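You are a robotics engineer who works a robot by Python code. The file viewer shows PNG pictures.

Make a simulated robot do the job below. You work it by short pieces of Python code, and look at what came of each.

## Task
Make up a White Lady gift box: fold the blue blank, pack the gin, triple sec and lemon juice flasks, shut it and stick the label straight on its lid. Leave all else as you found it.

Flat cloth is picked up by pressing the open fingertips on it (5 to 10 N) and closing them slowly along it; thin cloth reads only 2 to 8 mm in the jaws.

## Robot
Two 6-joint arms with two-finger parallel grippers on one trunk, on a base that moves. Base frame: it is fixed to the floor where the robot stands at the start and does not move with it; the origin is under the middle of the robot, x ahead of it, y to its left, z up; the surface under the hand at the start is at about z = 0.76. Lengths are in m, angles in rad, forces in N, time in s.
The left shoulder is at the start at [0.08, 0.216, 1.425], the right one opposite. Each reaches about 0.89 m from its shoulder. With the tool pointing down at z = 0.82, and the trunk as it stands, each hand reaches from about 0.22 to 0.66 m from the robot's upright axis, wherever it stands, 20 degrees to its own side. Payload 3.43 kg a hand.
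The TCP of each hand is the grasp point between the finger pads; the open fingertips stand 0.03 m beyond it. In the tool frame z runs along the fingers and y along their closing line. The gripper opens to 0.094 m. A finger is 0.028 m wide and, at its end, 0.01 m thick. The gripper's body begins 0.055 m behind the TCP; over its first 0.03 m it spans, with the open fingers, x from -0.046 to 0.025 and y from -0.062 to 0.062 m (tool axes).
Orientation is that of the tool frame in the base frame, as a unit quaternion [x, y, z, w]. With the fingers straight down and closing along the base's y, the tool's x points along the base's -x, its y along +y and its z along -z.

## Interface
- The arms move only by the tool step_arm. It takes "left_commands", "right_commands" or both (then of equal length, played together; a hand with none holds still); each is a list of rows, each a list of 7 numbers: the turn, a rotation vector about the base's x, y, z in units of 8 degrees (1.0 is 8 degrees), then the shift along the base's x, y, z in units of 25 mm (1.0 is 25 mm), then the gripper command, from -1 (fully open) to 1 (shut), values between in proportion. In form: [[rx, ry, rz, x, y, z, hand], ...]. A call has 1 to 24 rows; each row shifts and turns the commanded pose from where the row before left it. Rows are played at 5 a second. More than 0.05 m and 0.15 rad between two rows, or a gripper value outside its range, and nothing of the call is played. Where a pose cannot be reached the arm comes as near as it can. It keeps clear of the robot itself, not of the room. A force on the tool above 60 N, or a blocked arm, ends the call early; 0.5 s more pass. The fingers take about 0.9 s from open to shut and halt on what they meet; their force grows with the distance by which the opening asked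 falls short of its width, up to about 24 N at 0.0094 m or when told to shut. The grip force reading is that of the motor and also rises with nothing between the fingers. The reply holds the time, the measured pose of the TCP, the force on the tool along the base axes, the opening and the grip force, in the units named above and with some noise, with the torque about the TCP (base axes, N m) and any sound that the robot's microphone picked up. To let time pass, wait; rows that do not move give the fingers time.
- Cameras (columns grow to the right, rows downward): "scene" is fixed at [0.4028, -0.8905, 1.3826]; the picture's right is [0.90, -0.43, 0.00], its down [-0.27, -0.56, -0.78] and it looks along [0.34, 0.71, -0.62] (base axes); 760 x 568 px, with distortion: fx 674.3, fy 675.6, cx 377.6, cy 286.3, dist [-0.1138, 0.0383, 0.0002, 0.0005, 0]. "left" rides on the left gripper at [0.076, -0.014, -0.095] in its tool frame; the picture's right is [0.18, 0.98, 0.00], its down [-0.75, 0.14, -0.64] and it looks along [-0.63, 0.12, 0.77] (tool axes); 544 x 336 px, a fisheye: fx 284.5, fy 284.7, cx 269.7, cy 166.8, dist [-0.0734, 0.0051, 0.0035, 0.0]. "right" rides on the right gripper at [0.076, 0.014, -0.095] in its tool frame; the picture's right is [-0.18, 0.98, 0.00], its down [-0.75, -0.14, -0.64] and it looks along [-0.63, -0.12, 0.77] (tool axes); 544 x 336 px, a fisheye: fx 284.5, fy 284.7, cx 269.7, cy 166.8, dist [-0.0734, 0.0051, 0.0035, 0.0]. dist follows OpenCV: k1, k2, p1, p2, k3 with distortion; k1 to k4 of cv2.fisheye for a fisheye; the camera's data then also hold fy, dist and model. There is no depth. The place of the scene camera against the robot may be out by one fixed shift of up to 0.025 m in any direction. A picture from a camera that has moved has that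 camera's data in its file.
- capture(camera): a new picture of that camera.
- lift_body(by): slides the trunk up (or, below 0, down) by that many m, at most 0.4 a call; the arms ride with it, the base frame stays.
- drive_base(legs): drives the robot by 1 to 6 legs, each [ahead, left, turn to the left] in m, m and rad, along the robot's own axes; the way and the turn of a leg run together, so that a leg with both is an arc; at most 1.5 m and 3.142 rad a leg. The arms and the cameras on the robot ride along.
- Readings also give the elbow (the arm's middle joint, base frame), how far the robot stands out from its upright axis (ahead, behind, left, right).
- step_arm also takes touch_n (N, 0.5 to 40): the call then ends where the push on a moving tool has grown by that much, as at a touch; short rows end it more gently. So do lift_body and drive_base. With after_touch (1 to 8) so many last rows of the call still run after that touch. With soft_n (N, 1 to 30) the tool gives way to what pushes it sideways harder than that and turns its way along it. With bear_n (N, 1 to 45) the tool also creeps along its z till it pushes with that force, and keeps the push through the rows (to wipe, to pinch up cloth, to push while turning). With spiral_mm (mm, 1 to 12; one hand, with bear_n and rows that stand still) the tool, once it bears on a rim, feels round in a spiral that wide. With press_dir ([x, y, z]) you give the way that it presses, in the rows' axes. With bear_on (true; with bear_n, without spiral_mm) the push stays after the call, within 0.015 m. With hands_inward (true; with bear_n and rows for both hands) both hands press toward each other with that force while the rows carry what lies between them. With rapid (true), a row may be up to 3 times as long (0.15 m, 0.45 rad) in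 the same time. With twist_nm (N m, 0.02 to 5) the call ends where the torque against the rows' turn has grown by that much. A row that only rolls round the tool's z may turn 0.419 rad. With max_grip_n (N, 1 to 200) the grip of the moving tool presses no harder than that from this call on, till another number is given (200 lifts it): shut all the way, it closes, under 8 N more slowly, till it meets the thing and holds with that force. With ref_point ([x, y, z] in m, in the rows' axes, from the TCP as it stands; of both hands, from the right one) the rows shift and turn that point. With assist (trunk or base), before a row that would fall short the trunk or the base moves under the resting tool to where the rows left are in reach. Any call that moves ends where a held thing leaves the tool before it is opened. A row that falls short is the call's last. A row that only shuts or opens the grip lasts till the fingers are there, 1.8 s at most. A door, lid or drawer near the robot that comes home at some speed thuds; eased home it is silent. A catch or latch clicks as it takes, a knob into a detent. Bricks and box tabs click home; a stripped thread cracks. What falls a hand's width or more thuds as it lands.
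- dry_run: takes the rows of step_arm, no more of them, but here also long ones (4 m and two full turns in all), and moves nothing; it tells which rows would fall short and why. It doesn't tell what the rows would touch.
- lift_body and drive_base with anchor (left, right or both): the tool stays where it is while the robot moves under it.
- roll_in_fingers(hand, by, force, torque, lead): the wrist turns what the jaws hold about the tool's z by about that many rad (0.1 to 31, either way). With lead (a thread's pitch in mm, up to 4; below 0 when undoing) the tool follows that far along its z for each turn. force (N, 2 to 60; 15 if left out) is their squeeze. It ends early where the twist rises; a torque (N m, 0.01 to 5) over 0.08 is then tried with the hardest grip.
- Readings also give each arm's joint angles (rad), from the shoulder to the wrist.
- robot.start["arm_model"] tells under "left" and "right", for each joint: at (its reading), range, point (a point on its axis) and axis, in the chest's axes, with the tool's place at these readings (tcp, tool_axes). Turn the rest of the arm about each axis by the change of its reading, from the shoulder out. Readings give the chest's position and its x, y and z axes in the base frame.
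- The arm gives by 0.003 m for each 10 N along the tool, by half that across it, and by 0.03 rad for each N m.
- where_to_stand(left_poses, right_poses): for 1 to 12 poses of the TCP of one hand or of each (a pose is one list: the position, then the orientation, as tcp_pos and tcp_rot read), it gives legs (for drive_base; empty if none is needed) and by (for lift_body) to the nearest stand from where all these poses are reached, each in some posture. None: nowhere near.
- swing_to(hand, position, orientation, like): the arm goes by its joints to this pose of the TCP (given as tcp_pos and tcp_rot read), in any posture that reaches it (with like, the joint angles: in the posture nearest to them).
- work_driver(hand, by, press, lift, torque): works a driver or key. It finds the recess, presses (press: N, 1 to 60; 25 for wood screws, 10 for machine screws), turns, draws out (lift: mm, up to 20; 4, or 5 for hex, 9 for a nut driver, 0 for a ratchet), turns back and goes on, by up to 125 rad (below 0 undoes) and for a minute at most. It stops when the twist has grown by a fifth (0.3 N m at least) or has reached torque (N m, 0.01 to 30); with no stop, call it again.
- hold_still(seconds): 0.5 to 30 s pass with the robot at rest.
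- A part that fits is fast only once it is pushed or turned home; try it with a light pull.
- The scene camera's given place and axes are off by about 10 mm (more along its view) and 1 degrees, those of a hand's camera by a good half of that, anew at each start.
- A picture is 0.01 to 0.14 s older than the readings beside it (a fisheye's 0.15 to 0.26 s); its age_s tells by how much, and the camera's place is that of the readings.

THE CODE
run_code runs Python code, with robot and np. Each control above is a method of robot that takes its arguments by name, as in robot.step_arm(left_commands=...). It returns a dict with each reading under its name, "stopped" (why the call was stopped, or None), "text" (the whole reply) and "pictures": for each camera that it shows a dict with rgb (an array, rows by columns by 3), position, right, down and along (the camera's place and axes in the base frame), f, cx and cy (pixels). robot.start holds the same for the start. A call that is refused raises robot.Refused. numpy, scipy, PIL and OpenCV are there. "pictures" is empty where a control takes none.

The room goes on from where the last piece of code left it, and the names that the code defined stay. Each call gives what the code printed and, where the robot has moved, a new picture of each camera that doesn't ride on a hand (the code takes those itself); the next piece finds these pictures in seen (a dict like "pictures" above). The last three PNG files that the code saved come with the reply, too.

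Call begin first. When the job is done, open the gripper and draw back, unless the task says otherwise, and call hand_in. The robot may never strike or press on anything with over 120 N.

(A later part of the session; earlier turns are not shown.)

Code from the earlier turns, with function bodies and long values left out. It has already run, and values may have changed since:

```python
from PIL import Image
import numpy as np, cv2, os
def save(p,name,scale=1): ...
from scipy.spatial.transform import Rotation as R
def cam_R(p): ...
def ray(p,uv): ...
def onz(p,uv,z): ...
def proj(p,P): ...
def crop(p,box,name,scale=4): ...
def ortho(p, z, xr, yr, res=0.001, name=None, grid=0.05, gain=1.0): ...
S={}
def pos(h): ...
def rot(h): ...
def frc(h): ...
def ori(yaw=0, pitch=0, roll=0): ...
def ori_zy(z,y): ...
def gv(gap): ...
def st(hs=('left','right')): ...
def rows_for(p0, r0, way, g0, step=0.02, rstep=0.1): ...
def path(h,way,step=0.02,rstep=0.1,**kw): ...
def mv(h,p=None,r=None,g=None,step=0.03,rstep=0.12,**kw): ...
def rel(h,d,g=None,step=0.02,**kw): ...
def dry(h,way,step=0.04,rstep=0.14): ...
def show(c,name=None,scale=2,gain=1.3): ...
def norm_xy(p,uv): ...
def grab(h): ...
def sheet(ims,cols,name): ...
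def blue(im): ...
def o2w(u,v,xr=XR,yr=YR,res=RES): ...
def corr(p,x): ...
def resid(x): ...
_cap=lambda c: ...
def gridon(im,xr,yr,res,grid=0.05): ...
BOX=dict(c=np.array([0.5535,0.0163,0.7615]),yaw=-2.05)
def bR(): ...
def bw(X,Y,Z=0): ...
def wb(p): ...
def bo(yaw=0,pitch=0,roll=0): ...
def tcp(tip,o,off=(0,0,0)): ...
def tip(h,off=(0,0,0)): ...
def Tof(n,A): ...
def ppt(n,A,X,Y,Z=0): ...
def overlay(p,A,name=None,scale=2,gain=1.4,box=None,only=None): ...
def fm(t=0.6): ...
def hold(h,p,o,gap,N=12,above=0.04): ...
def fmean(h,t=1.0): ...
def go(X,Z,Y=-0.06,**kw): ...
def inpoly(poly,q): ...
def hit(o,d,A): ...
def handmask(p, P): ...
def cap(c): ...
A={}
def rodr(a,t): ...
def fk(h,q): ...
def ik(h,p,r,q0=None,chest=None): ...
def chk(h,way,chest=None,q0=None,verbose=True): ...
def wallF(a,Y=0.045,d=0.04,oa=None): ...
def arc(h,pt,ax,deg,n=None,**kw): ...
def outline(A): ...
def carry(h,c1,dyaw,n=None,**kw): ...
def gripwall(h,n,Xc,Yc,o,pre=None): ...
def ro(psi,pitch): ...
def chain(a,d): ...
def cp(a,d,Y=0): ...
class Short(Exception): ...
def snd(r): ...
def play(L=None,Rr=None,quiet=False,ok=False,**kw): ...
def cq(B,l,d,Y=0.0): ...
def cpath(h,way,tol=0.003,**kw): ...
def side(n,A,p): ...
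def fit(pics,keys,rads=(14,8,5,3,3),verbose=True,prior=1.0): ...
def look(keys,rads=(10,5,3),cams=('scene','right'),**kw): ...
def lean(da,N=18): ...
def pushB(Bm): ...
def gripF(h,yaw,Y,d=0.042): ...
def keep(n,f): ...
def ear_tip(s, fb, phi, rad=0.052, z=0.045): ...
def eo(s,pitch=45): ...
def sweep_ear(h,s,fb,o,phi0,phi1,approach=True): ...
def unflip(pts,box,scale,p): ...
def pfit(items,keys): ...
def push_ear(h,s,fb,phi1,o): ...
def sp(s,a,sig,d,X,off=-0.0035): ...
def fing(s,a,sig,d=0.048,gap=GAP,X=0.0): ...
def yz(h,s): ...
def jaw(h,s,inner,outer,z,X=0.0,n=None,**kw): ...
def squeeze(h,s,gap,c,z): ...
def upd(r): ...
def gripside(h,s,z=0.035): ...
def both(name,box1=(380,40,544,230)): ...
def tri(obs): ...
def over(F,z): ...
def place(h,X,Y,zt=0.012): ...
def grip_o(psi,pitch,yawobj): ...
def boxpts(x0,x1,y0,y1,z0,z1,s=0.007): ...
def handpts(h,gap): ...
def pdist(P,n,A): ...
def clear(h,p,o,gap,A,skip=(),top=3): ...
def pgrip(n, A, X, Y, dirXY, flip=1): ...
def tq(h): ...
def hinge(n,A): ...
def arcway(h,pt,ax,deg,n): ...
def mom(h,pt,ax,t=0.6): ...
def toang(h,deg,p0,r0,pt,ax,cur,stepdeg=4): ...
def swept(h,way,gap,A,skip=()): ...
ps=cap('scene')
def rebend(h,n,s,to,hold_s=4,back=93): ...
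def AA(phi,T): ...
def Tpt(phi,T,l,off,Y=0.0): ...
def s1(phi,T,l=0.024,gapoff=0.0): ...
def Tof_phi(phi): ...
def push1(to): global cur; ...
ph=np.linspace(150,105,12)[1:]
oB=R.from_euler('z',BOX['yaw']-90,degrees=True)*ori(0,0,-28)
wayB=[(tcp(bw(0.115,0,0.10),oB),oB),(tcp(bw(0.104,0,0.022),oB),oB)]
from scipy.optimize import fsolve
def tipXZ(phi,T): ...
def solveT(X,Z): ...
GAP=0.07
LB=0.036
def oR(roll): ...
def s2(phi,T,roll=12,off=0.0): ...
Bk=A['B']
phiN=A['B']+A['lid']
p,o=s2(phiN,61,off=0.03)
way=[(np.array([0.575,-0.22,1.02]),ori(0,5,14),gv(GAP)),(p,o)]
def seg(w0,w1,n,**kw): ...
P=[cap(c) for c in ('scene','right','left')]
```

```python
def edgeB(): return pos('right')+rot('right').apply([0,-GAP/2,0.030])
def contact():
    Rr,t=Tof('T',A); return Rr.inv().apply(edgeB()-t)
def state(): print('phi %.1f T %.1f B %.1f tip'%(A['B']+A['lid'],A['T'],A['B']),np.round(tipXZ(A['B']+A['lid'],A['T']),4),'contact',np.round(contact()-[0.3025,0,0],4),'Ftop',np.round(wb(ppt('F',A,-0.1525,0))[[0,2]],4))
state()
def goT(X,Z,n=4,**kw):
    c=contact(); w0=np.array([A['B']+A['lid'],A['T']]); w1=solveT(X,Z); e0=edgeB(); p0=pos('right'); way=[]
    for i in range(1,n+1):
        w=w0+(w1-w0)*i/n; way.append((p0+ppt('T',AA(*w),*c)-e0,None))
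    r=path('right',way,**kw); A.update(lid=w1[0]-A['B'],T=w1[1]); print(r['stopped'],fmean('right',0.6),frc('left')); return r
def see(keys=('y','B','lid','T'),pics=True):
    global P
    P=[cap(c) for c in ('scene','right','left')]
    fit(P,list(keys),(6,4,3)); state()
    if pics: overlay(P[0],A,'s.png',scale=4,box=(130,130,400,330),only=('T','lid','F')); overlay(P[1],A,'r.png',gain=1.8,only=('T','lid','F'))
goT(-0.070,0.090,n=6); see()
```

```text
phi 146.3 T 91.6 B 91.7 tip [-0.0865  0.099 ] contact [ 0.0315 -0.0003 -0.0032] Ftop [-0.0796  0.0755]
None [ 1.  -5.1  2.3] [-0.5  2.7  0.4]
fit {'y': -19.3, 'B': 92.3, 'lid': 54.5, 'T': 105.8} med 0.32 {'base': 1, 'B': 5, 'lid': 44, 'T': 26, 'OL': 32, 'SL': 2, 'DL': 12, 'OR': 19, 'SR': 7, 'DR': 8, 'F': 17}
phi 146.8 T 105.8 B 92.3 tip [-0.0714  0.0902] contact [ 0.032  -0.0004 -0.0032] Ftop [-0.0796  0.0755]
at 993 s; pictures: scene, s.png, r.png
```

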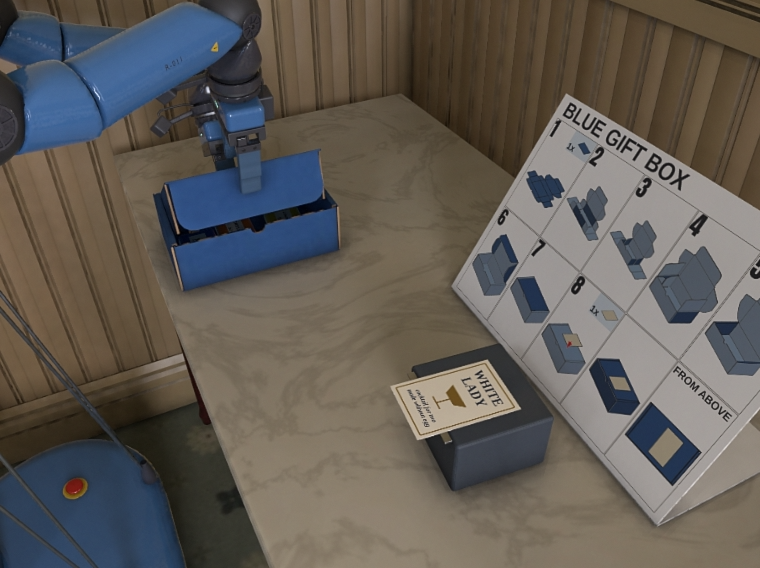

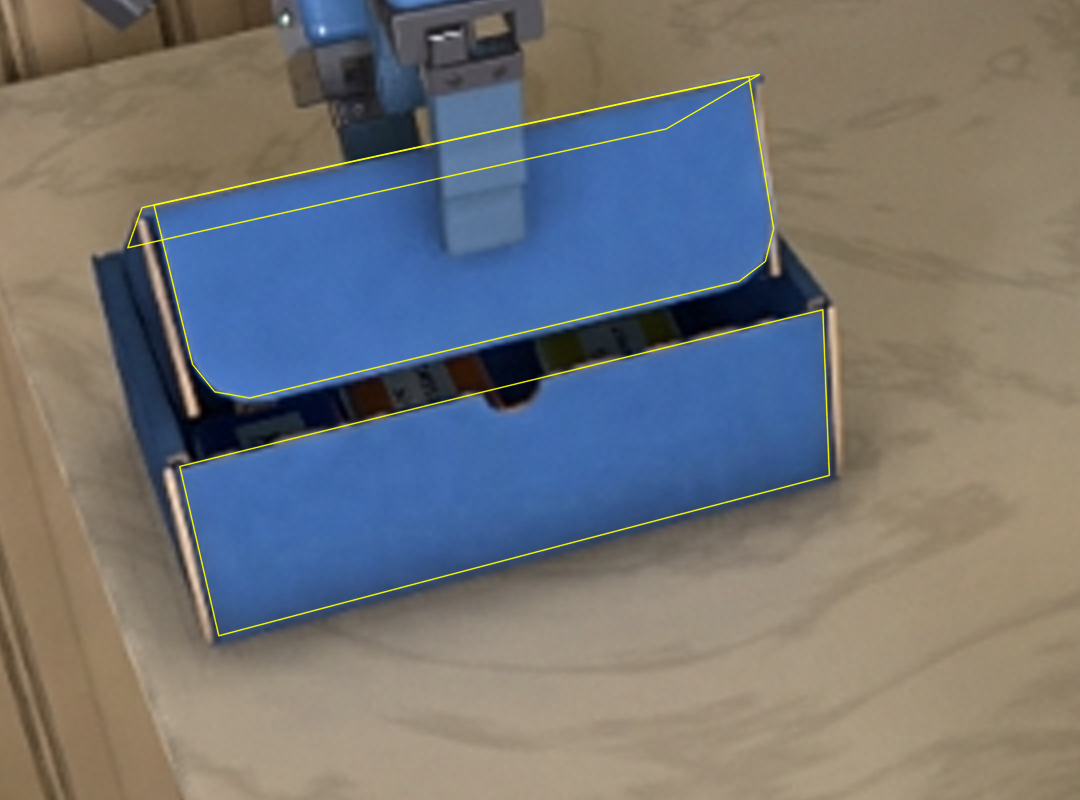

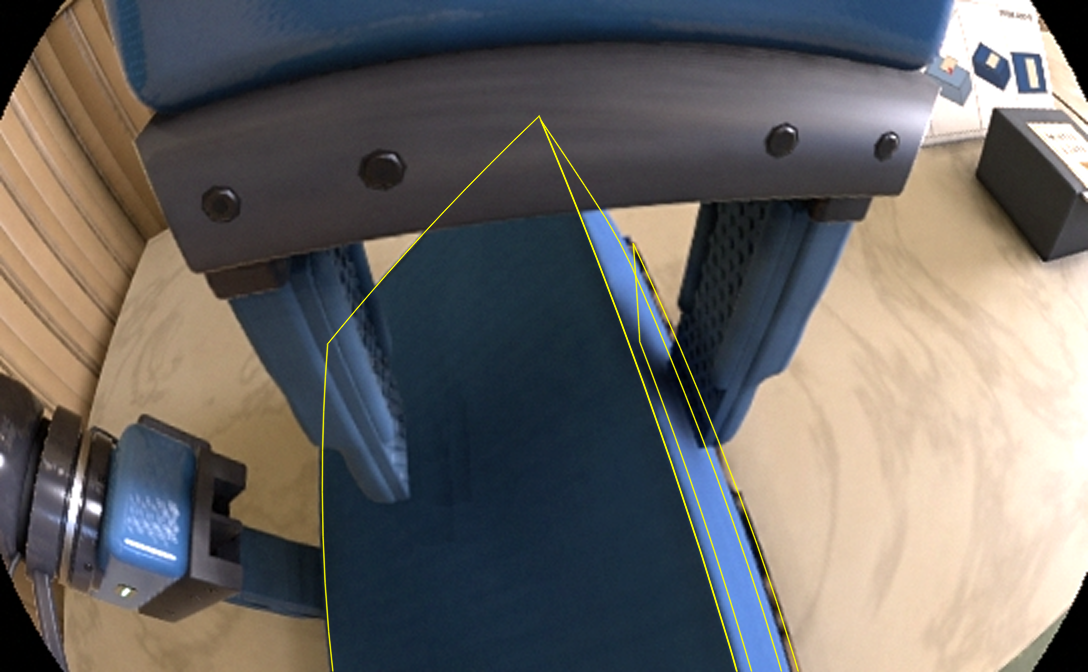

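```python
goT(-0.0712,0.078,n=3,touch_n=5,ok=True)
goT(-0.0715,0.068,n=3,touch_n=5,ok=True)
goT(-0.0735,0.060,n=3,touch_n=5,ok=True)
see(('B','lid','T'))
print(clear('right',pos('right'),rot('right'),GAP,A,top=4))
```

```text
None [ 0.2 -4.6  2.4] [ 0.   2.4 -0.1]
None [-1.6 -3.7  1.7] [-0.9  2.7 -0.5]
None [-1.5 -3.2  0.7] [-0.8  2.2  0. ]
fit {'B': 93.2, 'lid': 66.9, 'T': 113.5} med 0.42 {'base': 1, 'B': 22, 'lid': 34, 'T': 1, 'OL': 32, 'SL': 2, 'OR': 22, 'SR': 11, 'DR': 17, 'F': 16}
phi 160.0 T 113.5 B 93.2 tip [-0.062   0.0566] contact [ 0.0288 -0.0001 -0.0058] Ftop [-0.0796  0.0755]
f-/T 0.006 f+/lid 0.008 f-/lid 0.010 f-/F 0.021
at 998 s; pictures: scene, s.png, r.png
```

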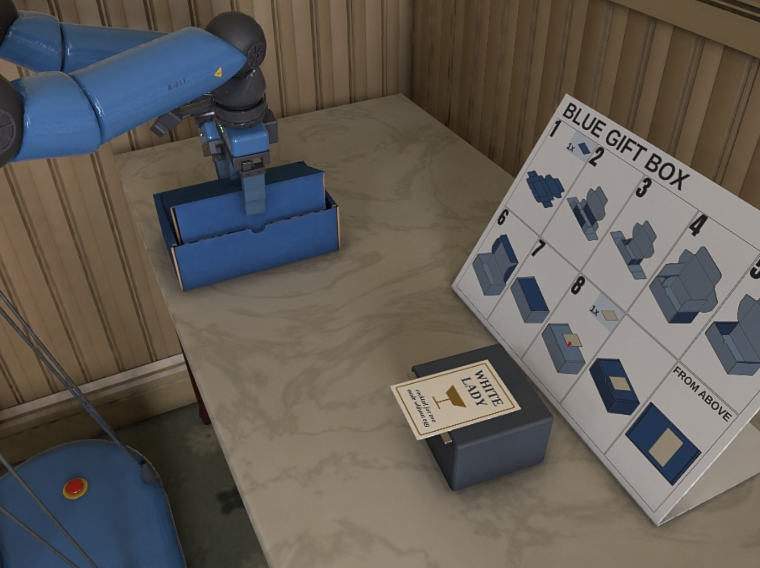

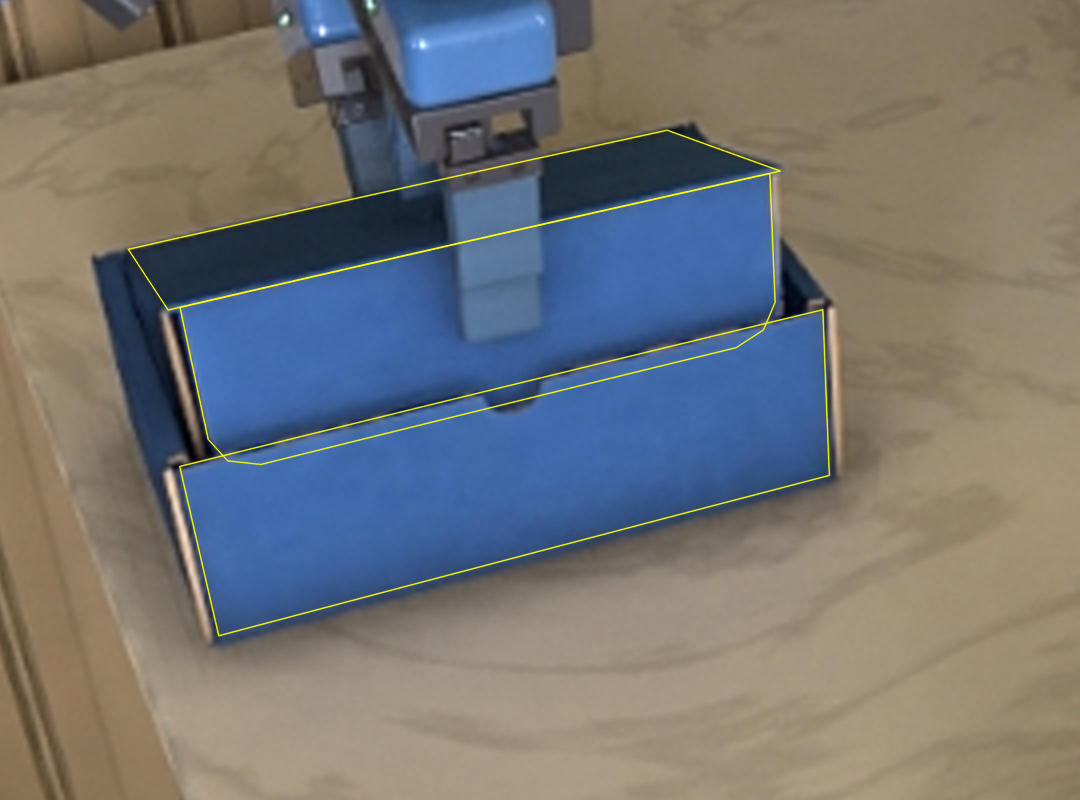

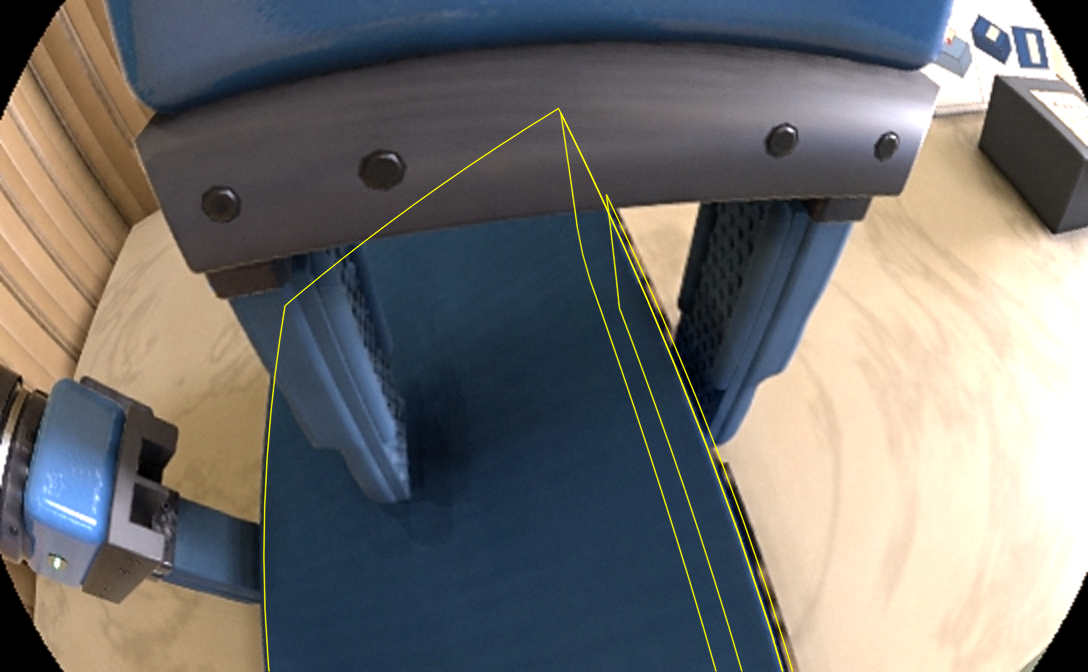

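```python
A['T']=103; A['B']=92.3; A['lid']=160-92.3
Xax=bR().apply([1,0,0]); Yax=bR().apply([0,1,0])
e=edgeB(); o=oR(5.5)
mv('right',e-o.apply([0,-GAP/2,0.030]),o,rstep=0.03); print(fmean('right',0.6))
path('right',[(pos('right')+o.apply([0,-0.012,0]),o,-1.0)],step=0.004); print(fmean('right',0.8),frc('left'))
def edgeA(): return pos('right')+rot('right').apply([0,S['right_finger_gap']/2,0.030])
def lidc():
    Rr,t=Tof('lid',A); return Rr.inv().apply(edgeA()-t)
print(lidc()-[0.1545,0,0]); print(clear('right',pos('right'),rot('right'),0.094,A,top=4))
def goLid(phi,n=4,**kw):
    c=lidc(); ph0=A['B']+A['lid']; e0=edgeA(); p0=pos('right')
    way=[(p0+ppt('lid',AA(ph0+(phi-ph0)*i/n,A['T']),*c)-e0,None) for i in range(1,n+1)]
    r=path('right',way,**kw); A['lid']=phi-A['B']; print(phi,r['stopped'],fmean('right',0.6),frc('left')); return r
goLid(167,touch_n=8,ok=True)
A['T']=96
see(('B','lid'))
```

```text
[ 0.9 -4.5  2.7]
[ 0.1 -0.2  0.6] [0.3 1.2 0.4]
[ 0.0789653  -0.00021656 -0.00180365]
f+/lid 0.002 f-/T 0.024 f-/F 0.026 f-/lid 0.031
167 None [ 0.6 -0.3  3.1] [0.  0.4 0.8]
fit {'B': 94.8, 'lid': 71.1} med 0.54 {'base': 1, 'B': 22, 'lid': 48, 'T': 18, 'OL': 32, 'SL': 2, 'OR': 26, 'SR': 15, 'DR': 11}
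phi 165.9 T 96.0 B 94.8 tip [-0.0831  0.0424] contact [ 0.0246 -0.0004 -0.0092] Ftop [-0.0796  0.0755]
at 1003 s; pictures: scene, s.png, r.png
```

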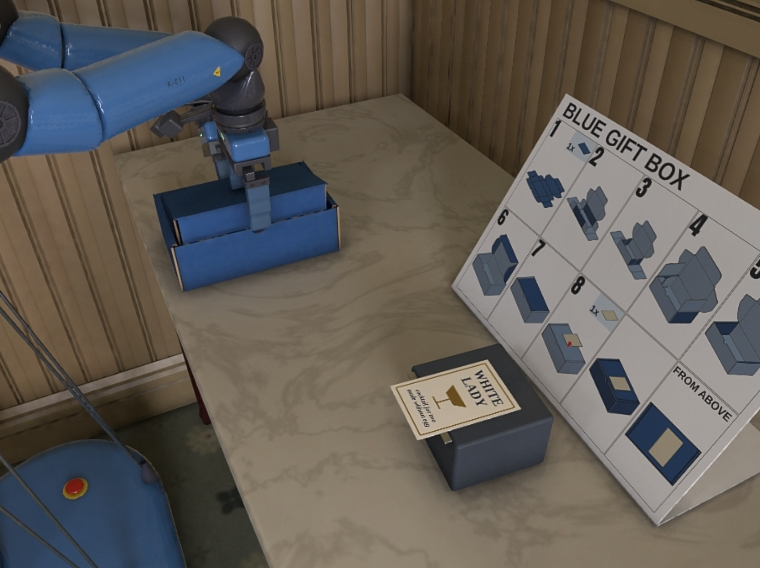

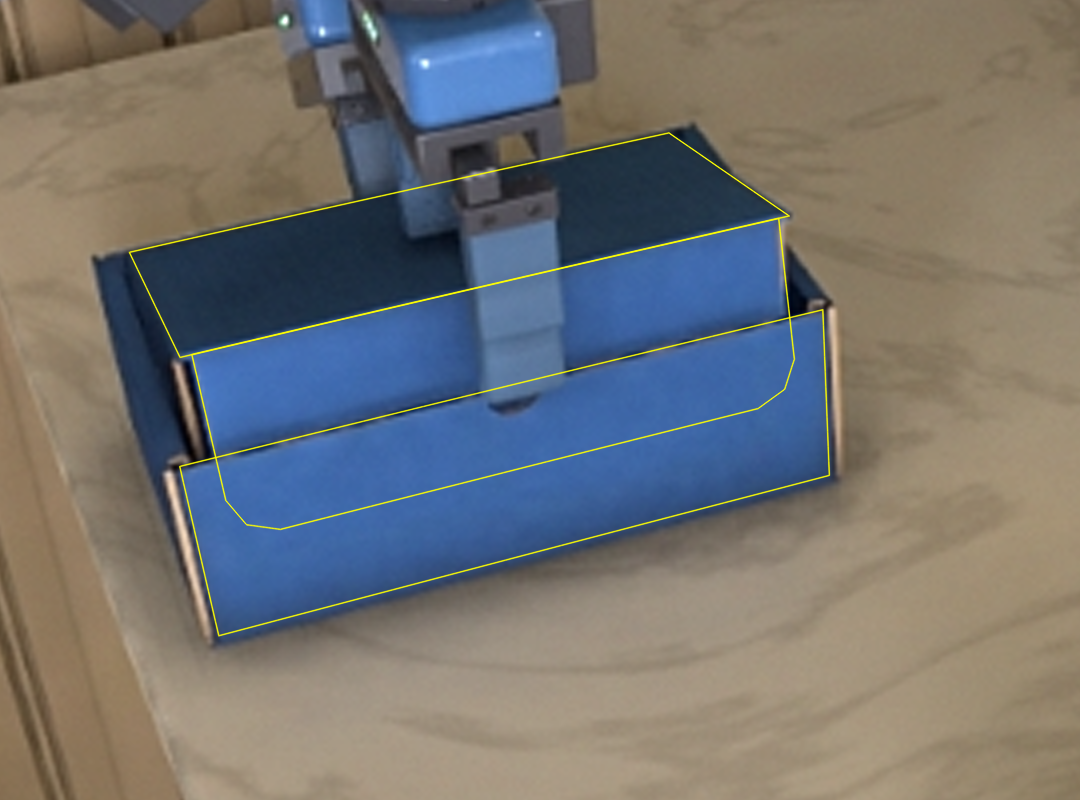

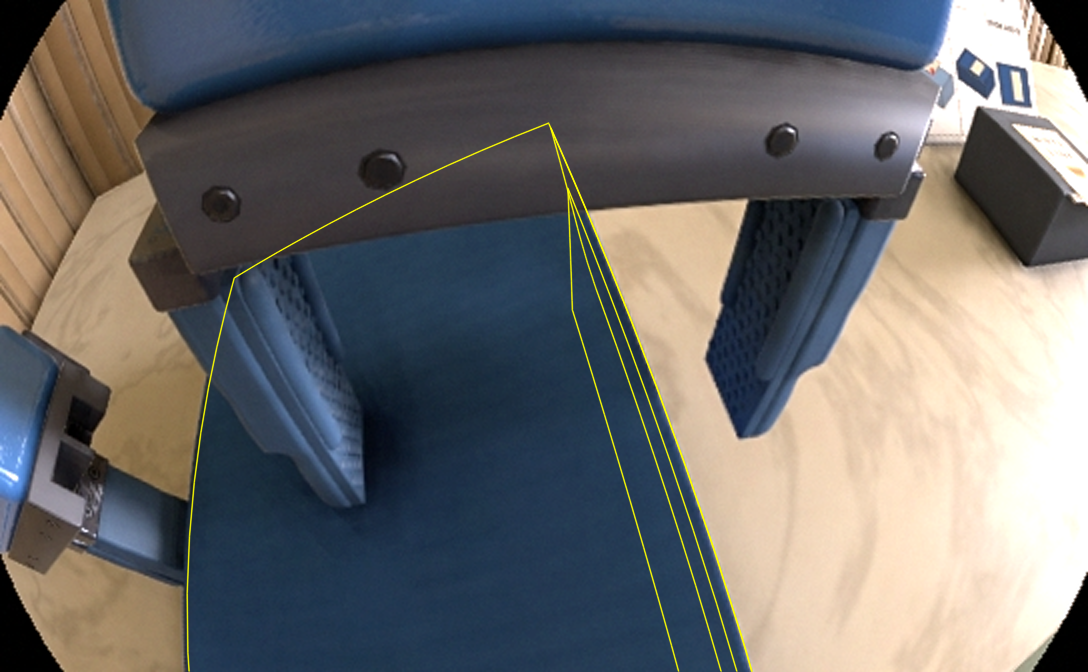

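```python
BOX['c'][1]=-0.0215; A['B']=92.5; A['lid']=166-92.5
goLid(173,touch_n=8,ok=True)
goLid(178,touch_n=8,ok=True)
print(np.round(wb(edgeA()),4))
goLid(181,n=3,touch_n=6,ok=True)
print(np.round(wb(edgeA()),4))
A['T']=90
see(('y','B','lid'))
```

```text
173 None [ 0.1 -0.1  2. ] [-0.1 -0.3 -0.4]
178 None [-0.2 -0.4  1.3] [-0.1  1.   0. ]
[-0.0024 -0.001   0.0806]
181 None [1.  1.5 1.5] [ 0.7 -0.6 -0.1]
[-0.0042 -0.0006  0.0773]
fit {'y': -18.7, 'B': 92.4, 'lid': 170.6} med 0.38 {'base': 1, 'B': 25, 'lid': 22, 'OL': 31, 'SL': 2, 'OR': 32, 'SR': 21, 'DR': 1, 'F': 22}
phi 263.1 T 90.0 B 92.4 tip [ 0.1268 -0.0781] contact [-0.1601 -0.0003  0.1205] Ftop [-0.0796  0.0755]
at 1008 s; pictures: scene, s.png, r.png
```

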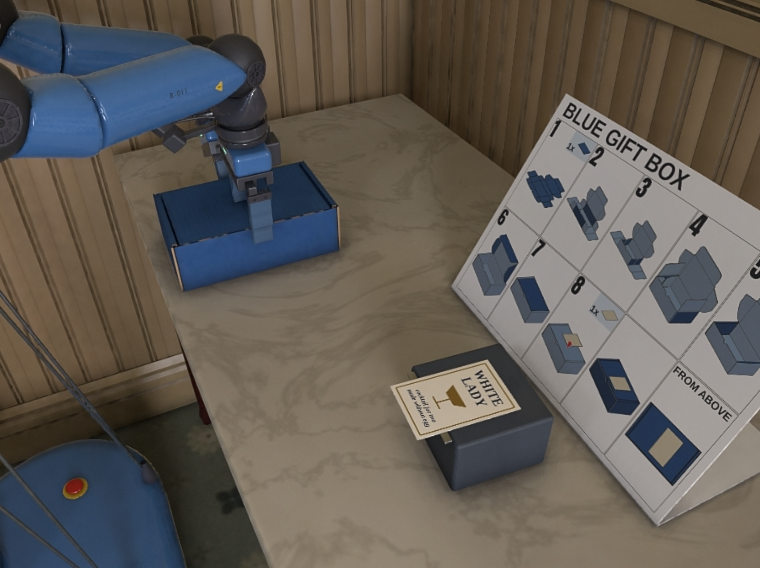

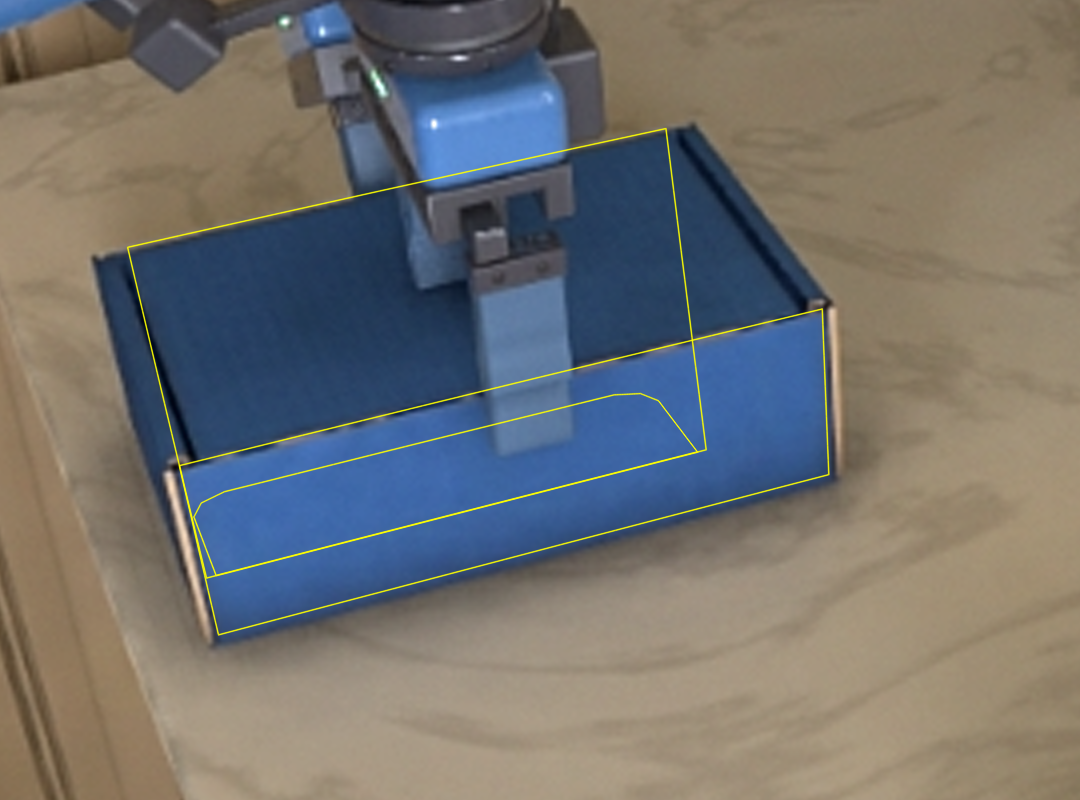

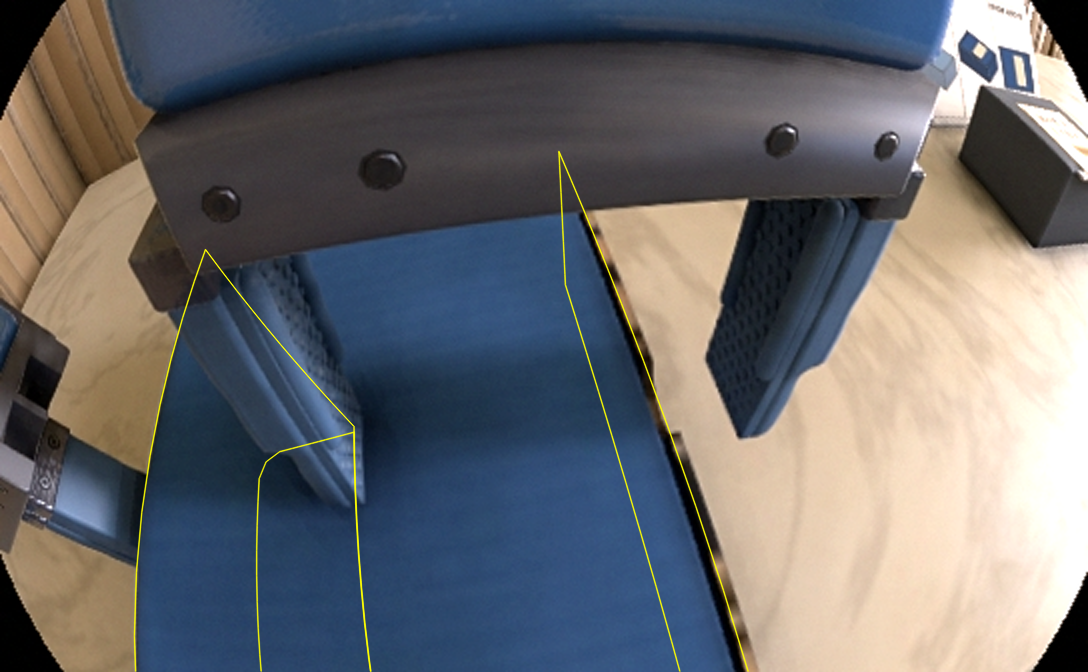

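```python
A['B']=92; A['lid']=181-92; BOX['c'][1]=-0.020
r=rel('right',(0,0,-0.004),step=0.001,touch_n=5,ok=True); print(r['stopped'],np.round(wb(edgeA()),4),fmean('right',1))
print(fmean('right',15))
for i in range(4):
    rel('right',(0,0,0.002),step=0.001); print(np.round(wb(edgeA()),4),fmean('right',0.8))
rel('right',(0,0,0.03),step=0.006)
upd(robot.hold_still(seconds=4))
P=[cap(c) for c in ('scene','right','left')]
A['lid']=180-92
overlay(P[0],A,'s.png',scale=4,box=(130,130,400,330),only=('lid',)); overlay(P[1],None,'r.png',gain=1.6)
```

```text
>> stopped in row 4 (right hand): the force on the tool changed by as much as was asked; the commanded pose now lies on the row's line, as far along as the tool got
stopped in row 4 (right hand): the force on the tool changed by as much as was asked; the commanded pose now lies on the row's line, as far along as the tool got [-0.0045  0.0009  0.0769] [ 0.4 -1.4  1.6]
[-1.1  0.   0.8]
[-0.0049 -0.0004  0.078 ] [-0.7  0.4 -0.6]
[-0.0041  0.      0.0806] [-0.4 -0.9 -0.1]
[-0.0049 -0.0013  0.0824] [-0.1  0.4 -0.2]
[-0.0052 -0.0005  0.0843] [ 0.1 -0.2  0.2]
at 1037 s; pictures: scene, s.png, r.png
```

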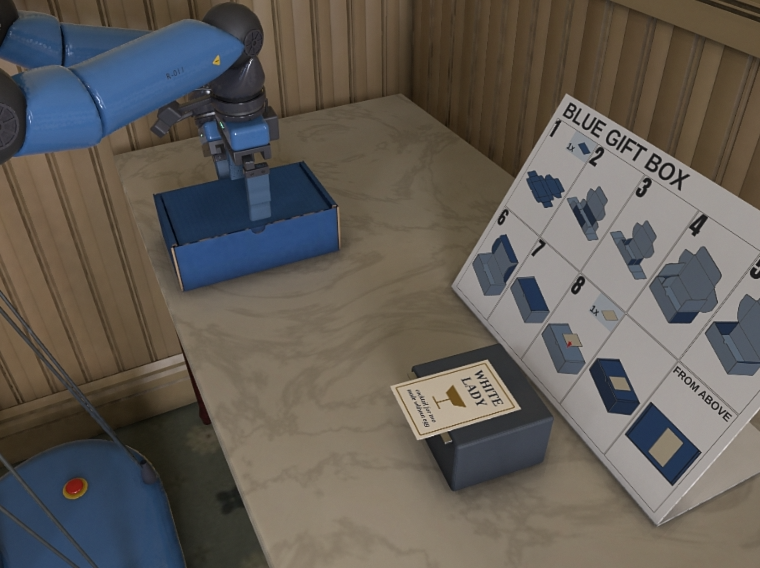

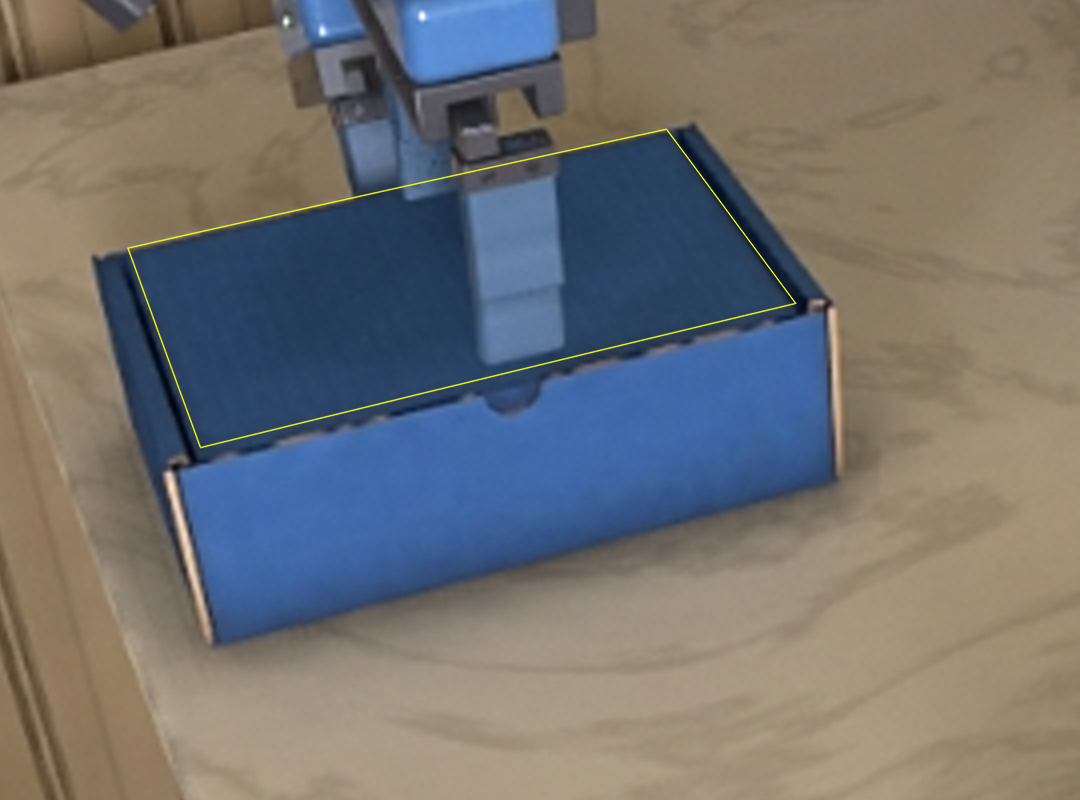

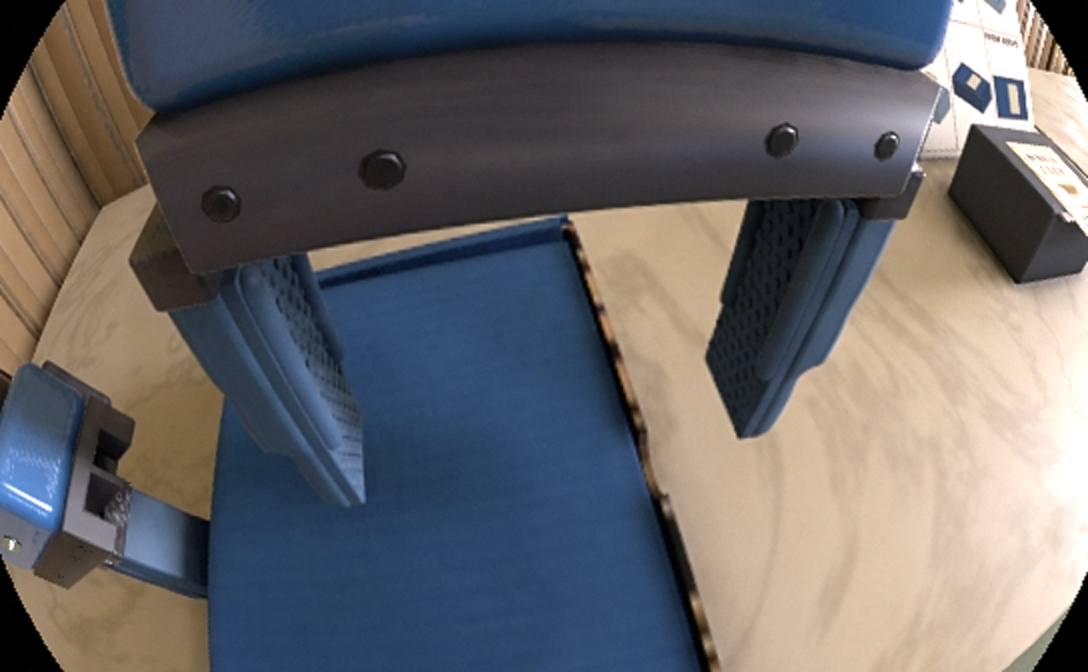

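```python
rel('left',(0,0.02,0.0),step=0.008)
cpath('left',[((0.585,0.13,0.89),ori(0,3,-20)),((0.56,0.21,0.94),ori(0,10),-1)],step=0.025)
views=[]
cpath('right',[((0.585,-0.10,0.93),ori(0,0,0)),((0.60,-0.35,0.95),ori(0,0)),((0.66,-0.49,0.93),ori(0,-8))],step=0.03)
upd(robot.hold_still(seconds=0.7)); views.append(show('right','r1.png'))
cpath('right',[((0.60,-0.49,0.90),ori(0,12))],step=0.02)
upd(robot.hold_still(seconds=0.7)); views.append(show('right','r2.png'))
ortho(views[0],0.835,(0.58,0.80),(-0.60,-0.38),res=0.00025,name='o.png',grid=0.02,gain=1.0)
st()
```

```text
left p [0.5616 0.2099 0.9403] z [ 0.17  0.01 -0.98] y [0.   1.   0.01] F [0.1, 0.4, 0.2] gap 0.094 gf 0.1 q [ 0.28  0.02  0.    1.8   0.04 -1.65 -0.27]
right p [ 0.5985 -0.489   0.898 ] z [ 0.21 -0.01 -0.98] y [ 0.    1.   -0.01] F [-0.3, -0.2, -0.3] gap 0.0942 gf 0.1 q [ 0.42  0.16  0.    1.5   0.08 -1.46 -0.42]
at 1047 s; pictures: scene, r1.png, r2.png, o.png
```

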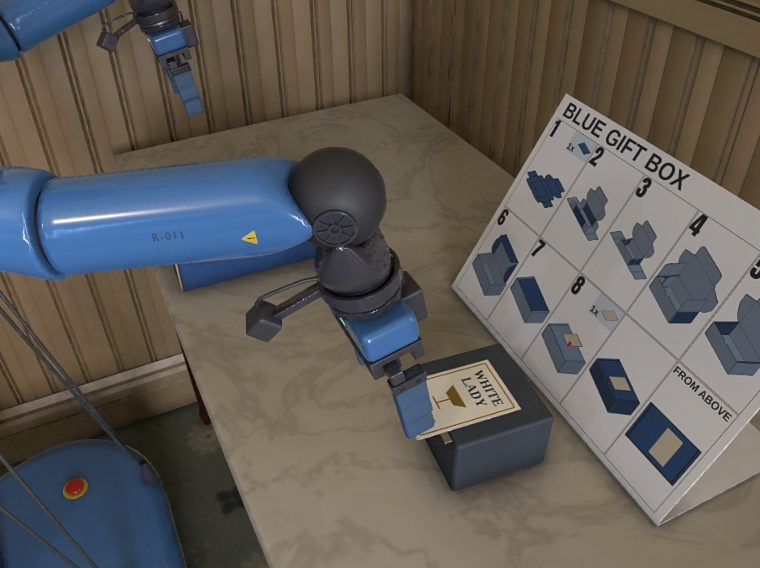

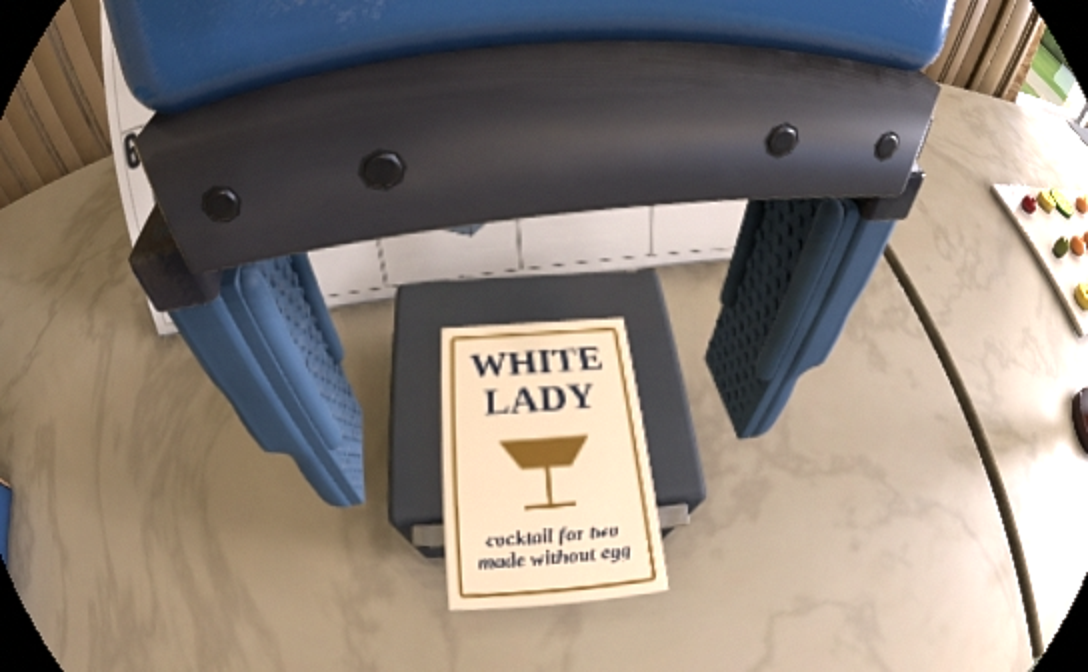

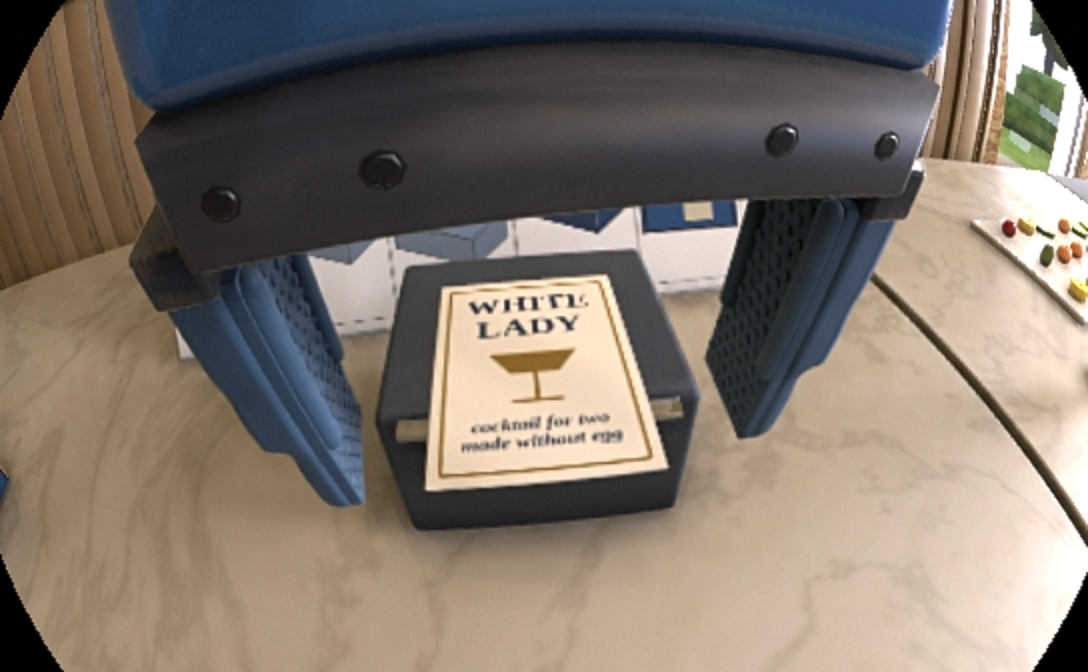

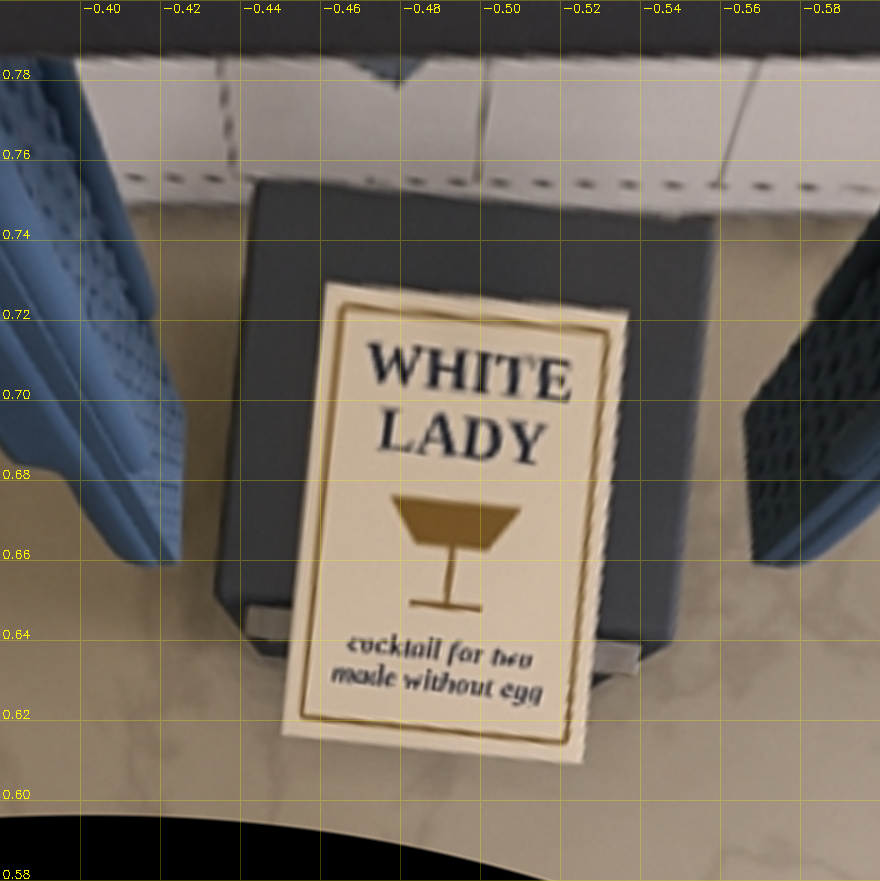

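```python
full=(0,0,544,336)
c1=unflip([(441,328),(623,317),(667,589),(449,610)],full,2,views[0]); c2=unflip([(441,286),(607,274),(668,468),(425,490)],full,2,views[1])
cs=unflip([(975,719),(1041,818),(834,879),(781,772)],(0,0,760,568),2,ps)
LC=np.array([tri([(views[0],c1[i]),(views[1],c2[i]),(ps,cs[i])]) for i in range(4)]); print(np.round(LC,4))
print(np.round([tri([(views[0],c1[i]),(views[1],c2[i])]) for i in range(4)],4))
print(np.linalg.norm(LC[0]-LC[1]),np.linalg.norm(LC[3]-LC[2]),np.linalg.norm(LC[0]-LC[3]),np.linalg.norm(LC[1]-LC[2]))
d=(LC[0]+LC[1]-LC[2]-LC[3]); print(np.degrees(np.arctan2(d[1],d[0])))
way=[((0.63,-0.56,0.96),ori(0,25)),((0.72,-0.615,0.935),ori(0,33))]
chk('right',way)
cpath('right',way,step=0.025)
upd(robot.hold_still(seconds=0.7)); pb=show('right','r1.png',scale=2.5,gain=1.0)
```

```text
[[ 0.7313 -0.4612  0.8346]
 [ 0.7234 -0.5372  0.8347]
 [ 0.6104 -0.5253  0.8341]
 [ 0.6178 -0.4502  0.8342]]
[[ 0.7274 -0.4611  0.8383]
 [ 0.7207 -0.536   0.8374]
 [ 0.6095 -0.5246  0.8359]
 [ 0.6163 -0.4502  0.8366]]
0.07635952654987602 0.07547552273572701 0.11410005756651649 0.113596421730275
-5.766210178018848
[ 0.63 -0.56  0.96] q [ 0.58  0.22  1.55  0.24 -1.41 -0.57] err 0.000 elbow [ 0.28 -0.39  1.12] wrist [ 0.54 -0.56  1.15]
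[ 0.72  -0.615  0.935] q [ 0.6   0.49  1.03  0.36 -1.06 -0.7 ] err 0.000 elbow [ 0.35 -0.44  1.16] wrist [ 0.61 -0.61  1.11]
at 1049 s; pictures: scene, r1.png
```

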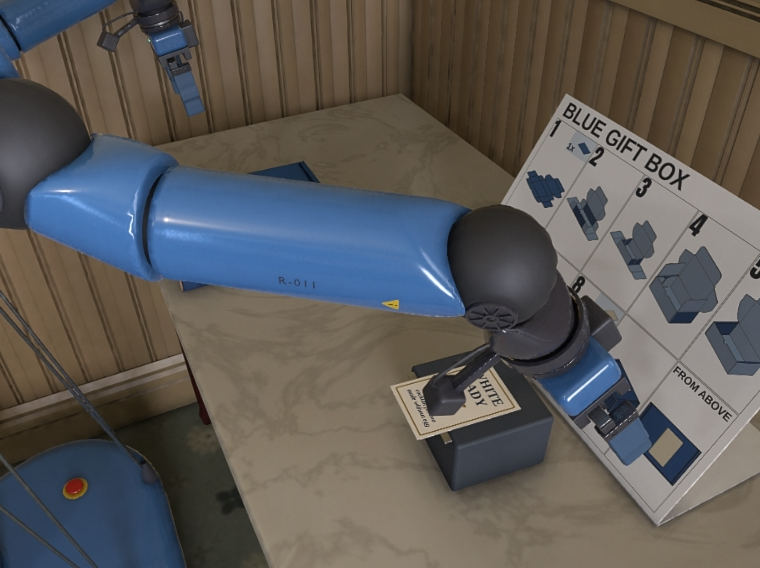

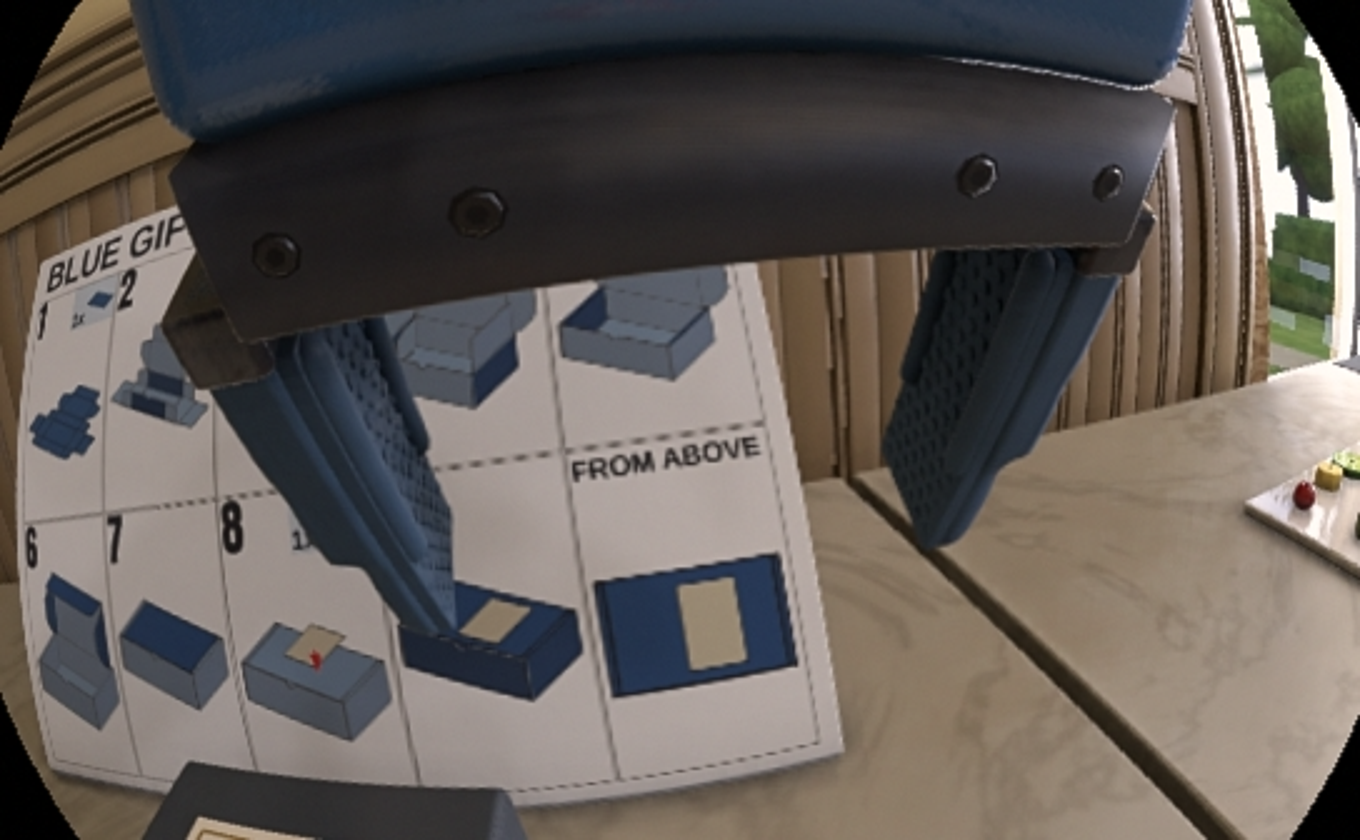

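```python
def nrm(p,uv):
    d=ray(p,uv)@cam_R(p); return d[:,:2]/d[:,2:]
bc=unflip([(595,582),(779,554),(797,666),(613,697)],full,2.5,pb)
Wb,Hb=0.244,0.157
Hm=cv2.getPerspectiveTransform(np.float32([(0,0),(Wb,0),(Wb,Hb),(0,Hb)]),np.float32(nrm(pb,bc)))
lc=nrm(pb,unflip([(678,586),(733,577),(747,661),(691,671)],full,2.5,pb))
q=cv2.perspectiveTransform(lc[None].astype(np.float64),np.linalg.inv(Hm))[0]; print(np.round(q,4),q.mean(0)-[Wb/2,Hb/2])
res=0.0006; us=np.arange(-0.60,0.27,res); vs=np.arange(-0.10,0.20,res); U,V=np.meshgrid(us,vs)
n=cv2.perspectiveTransform(np.stack([U,V],-1).reshape(1,-1,2),Hm)[0]
Pw=np.c_[n,np.ones(len(n))]@cam_R(pb).T+pb['position']; uv=proj(pb,Pw).astype(np.float32)
im=cv2.remap(np.ascontiguousarray(pb['rgb']).astype(np.uint8),uv[:,0].reshape(U.shape),uv[:,1].reshape(U.shape),cv2.INTER_CUBIC)
Image.fromarray(np.clip(im*1.6,0,255).astype(np.uint8)).save('b.png')
cpath('right',[((0.63,-0.56,0.96),ori(0,25)),((0.55,-0.47,0.96),ori(0,25))],step=0.025)
```

```text
[[0.1054 0.0207]
 [0.1782 0.0203]
 [0.179  0.1366]
 [0.1048 0.1371]] [0.01988239 0.00017963]
at 1052 s; pictures: scene, b.png
```

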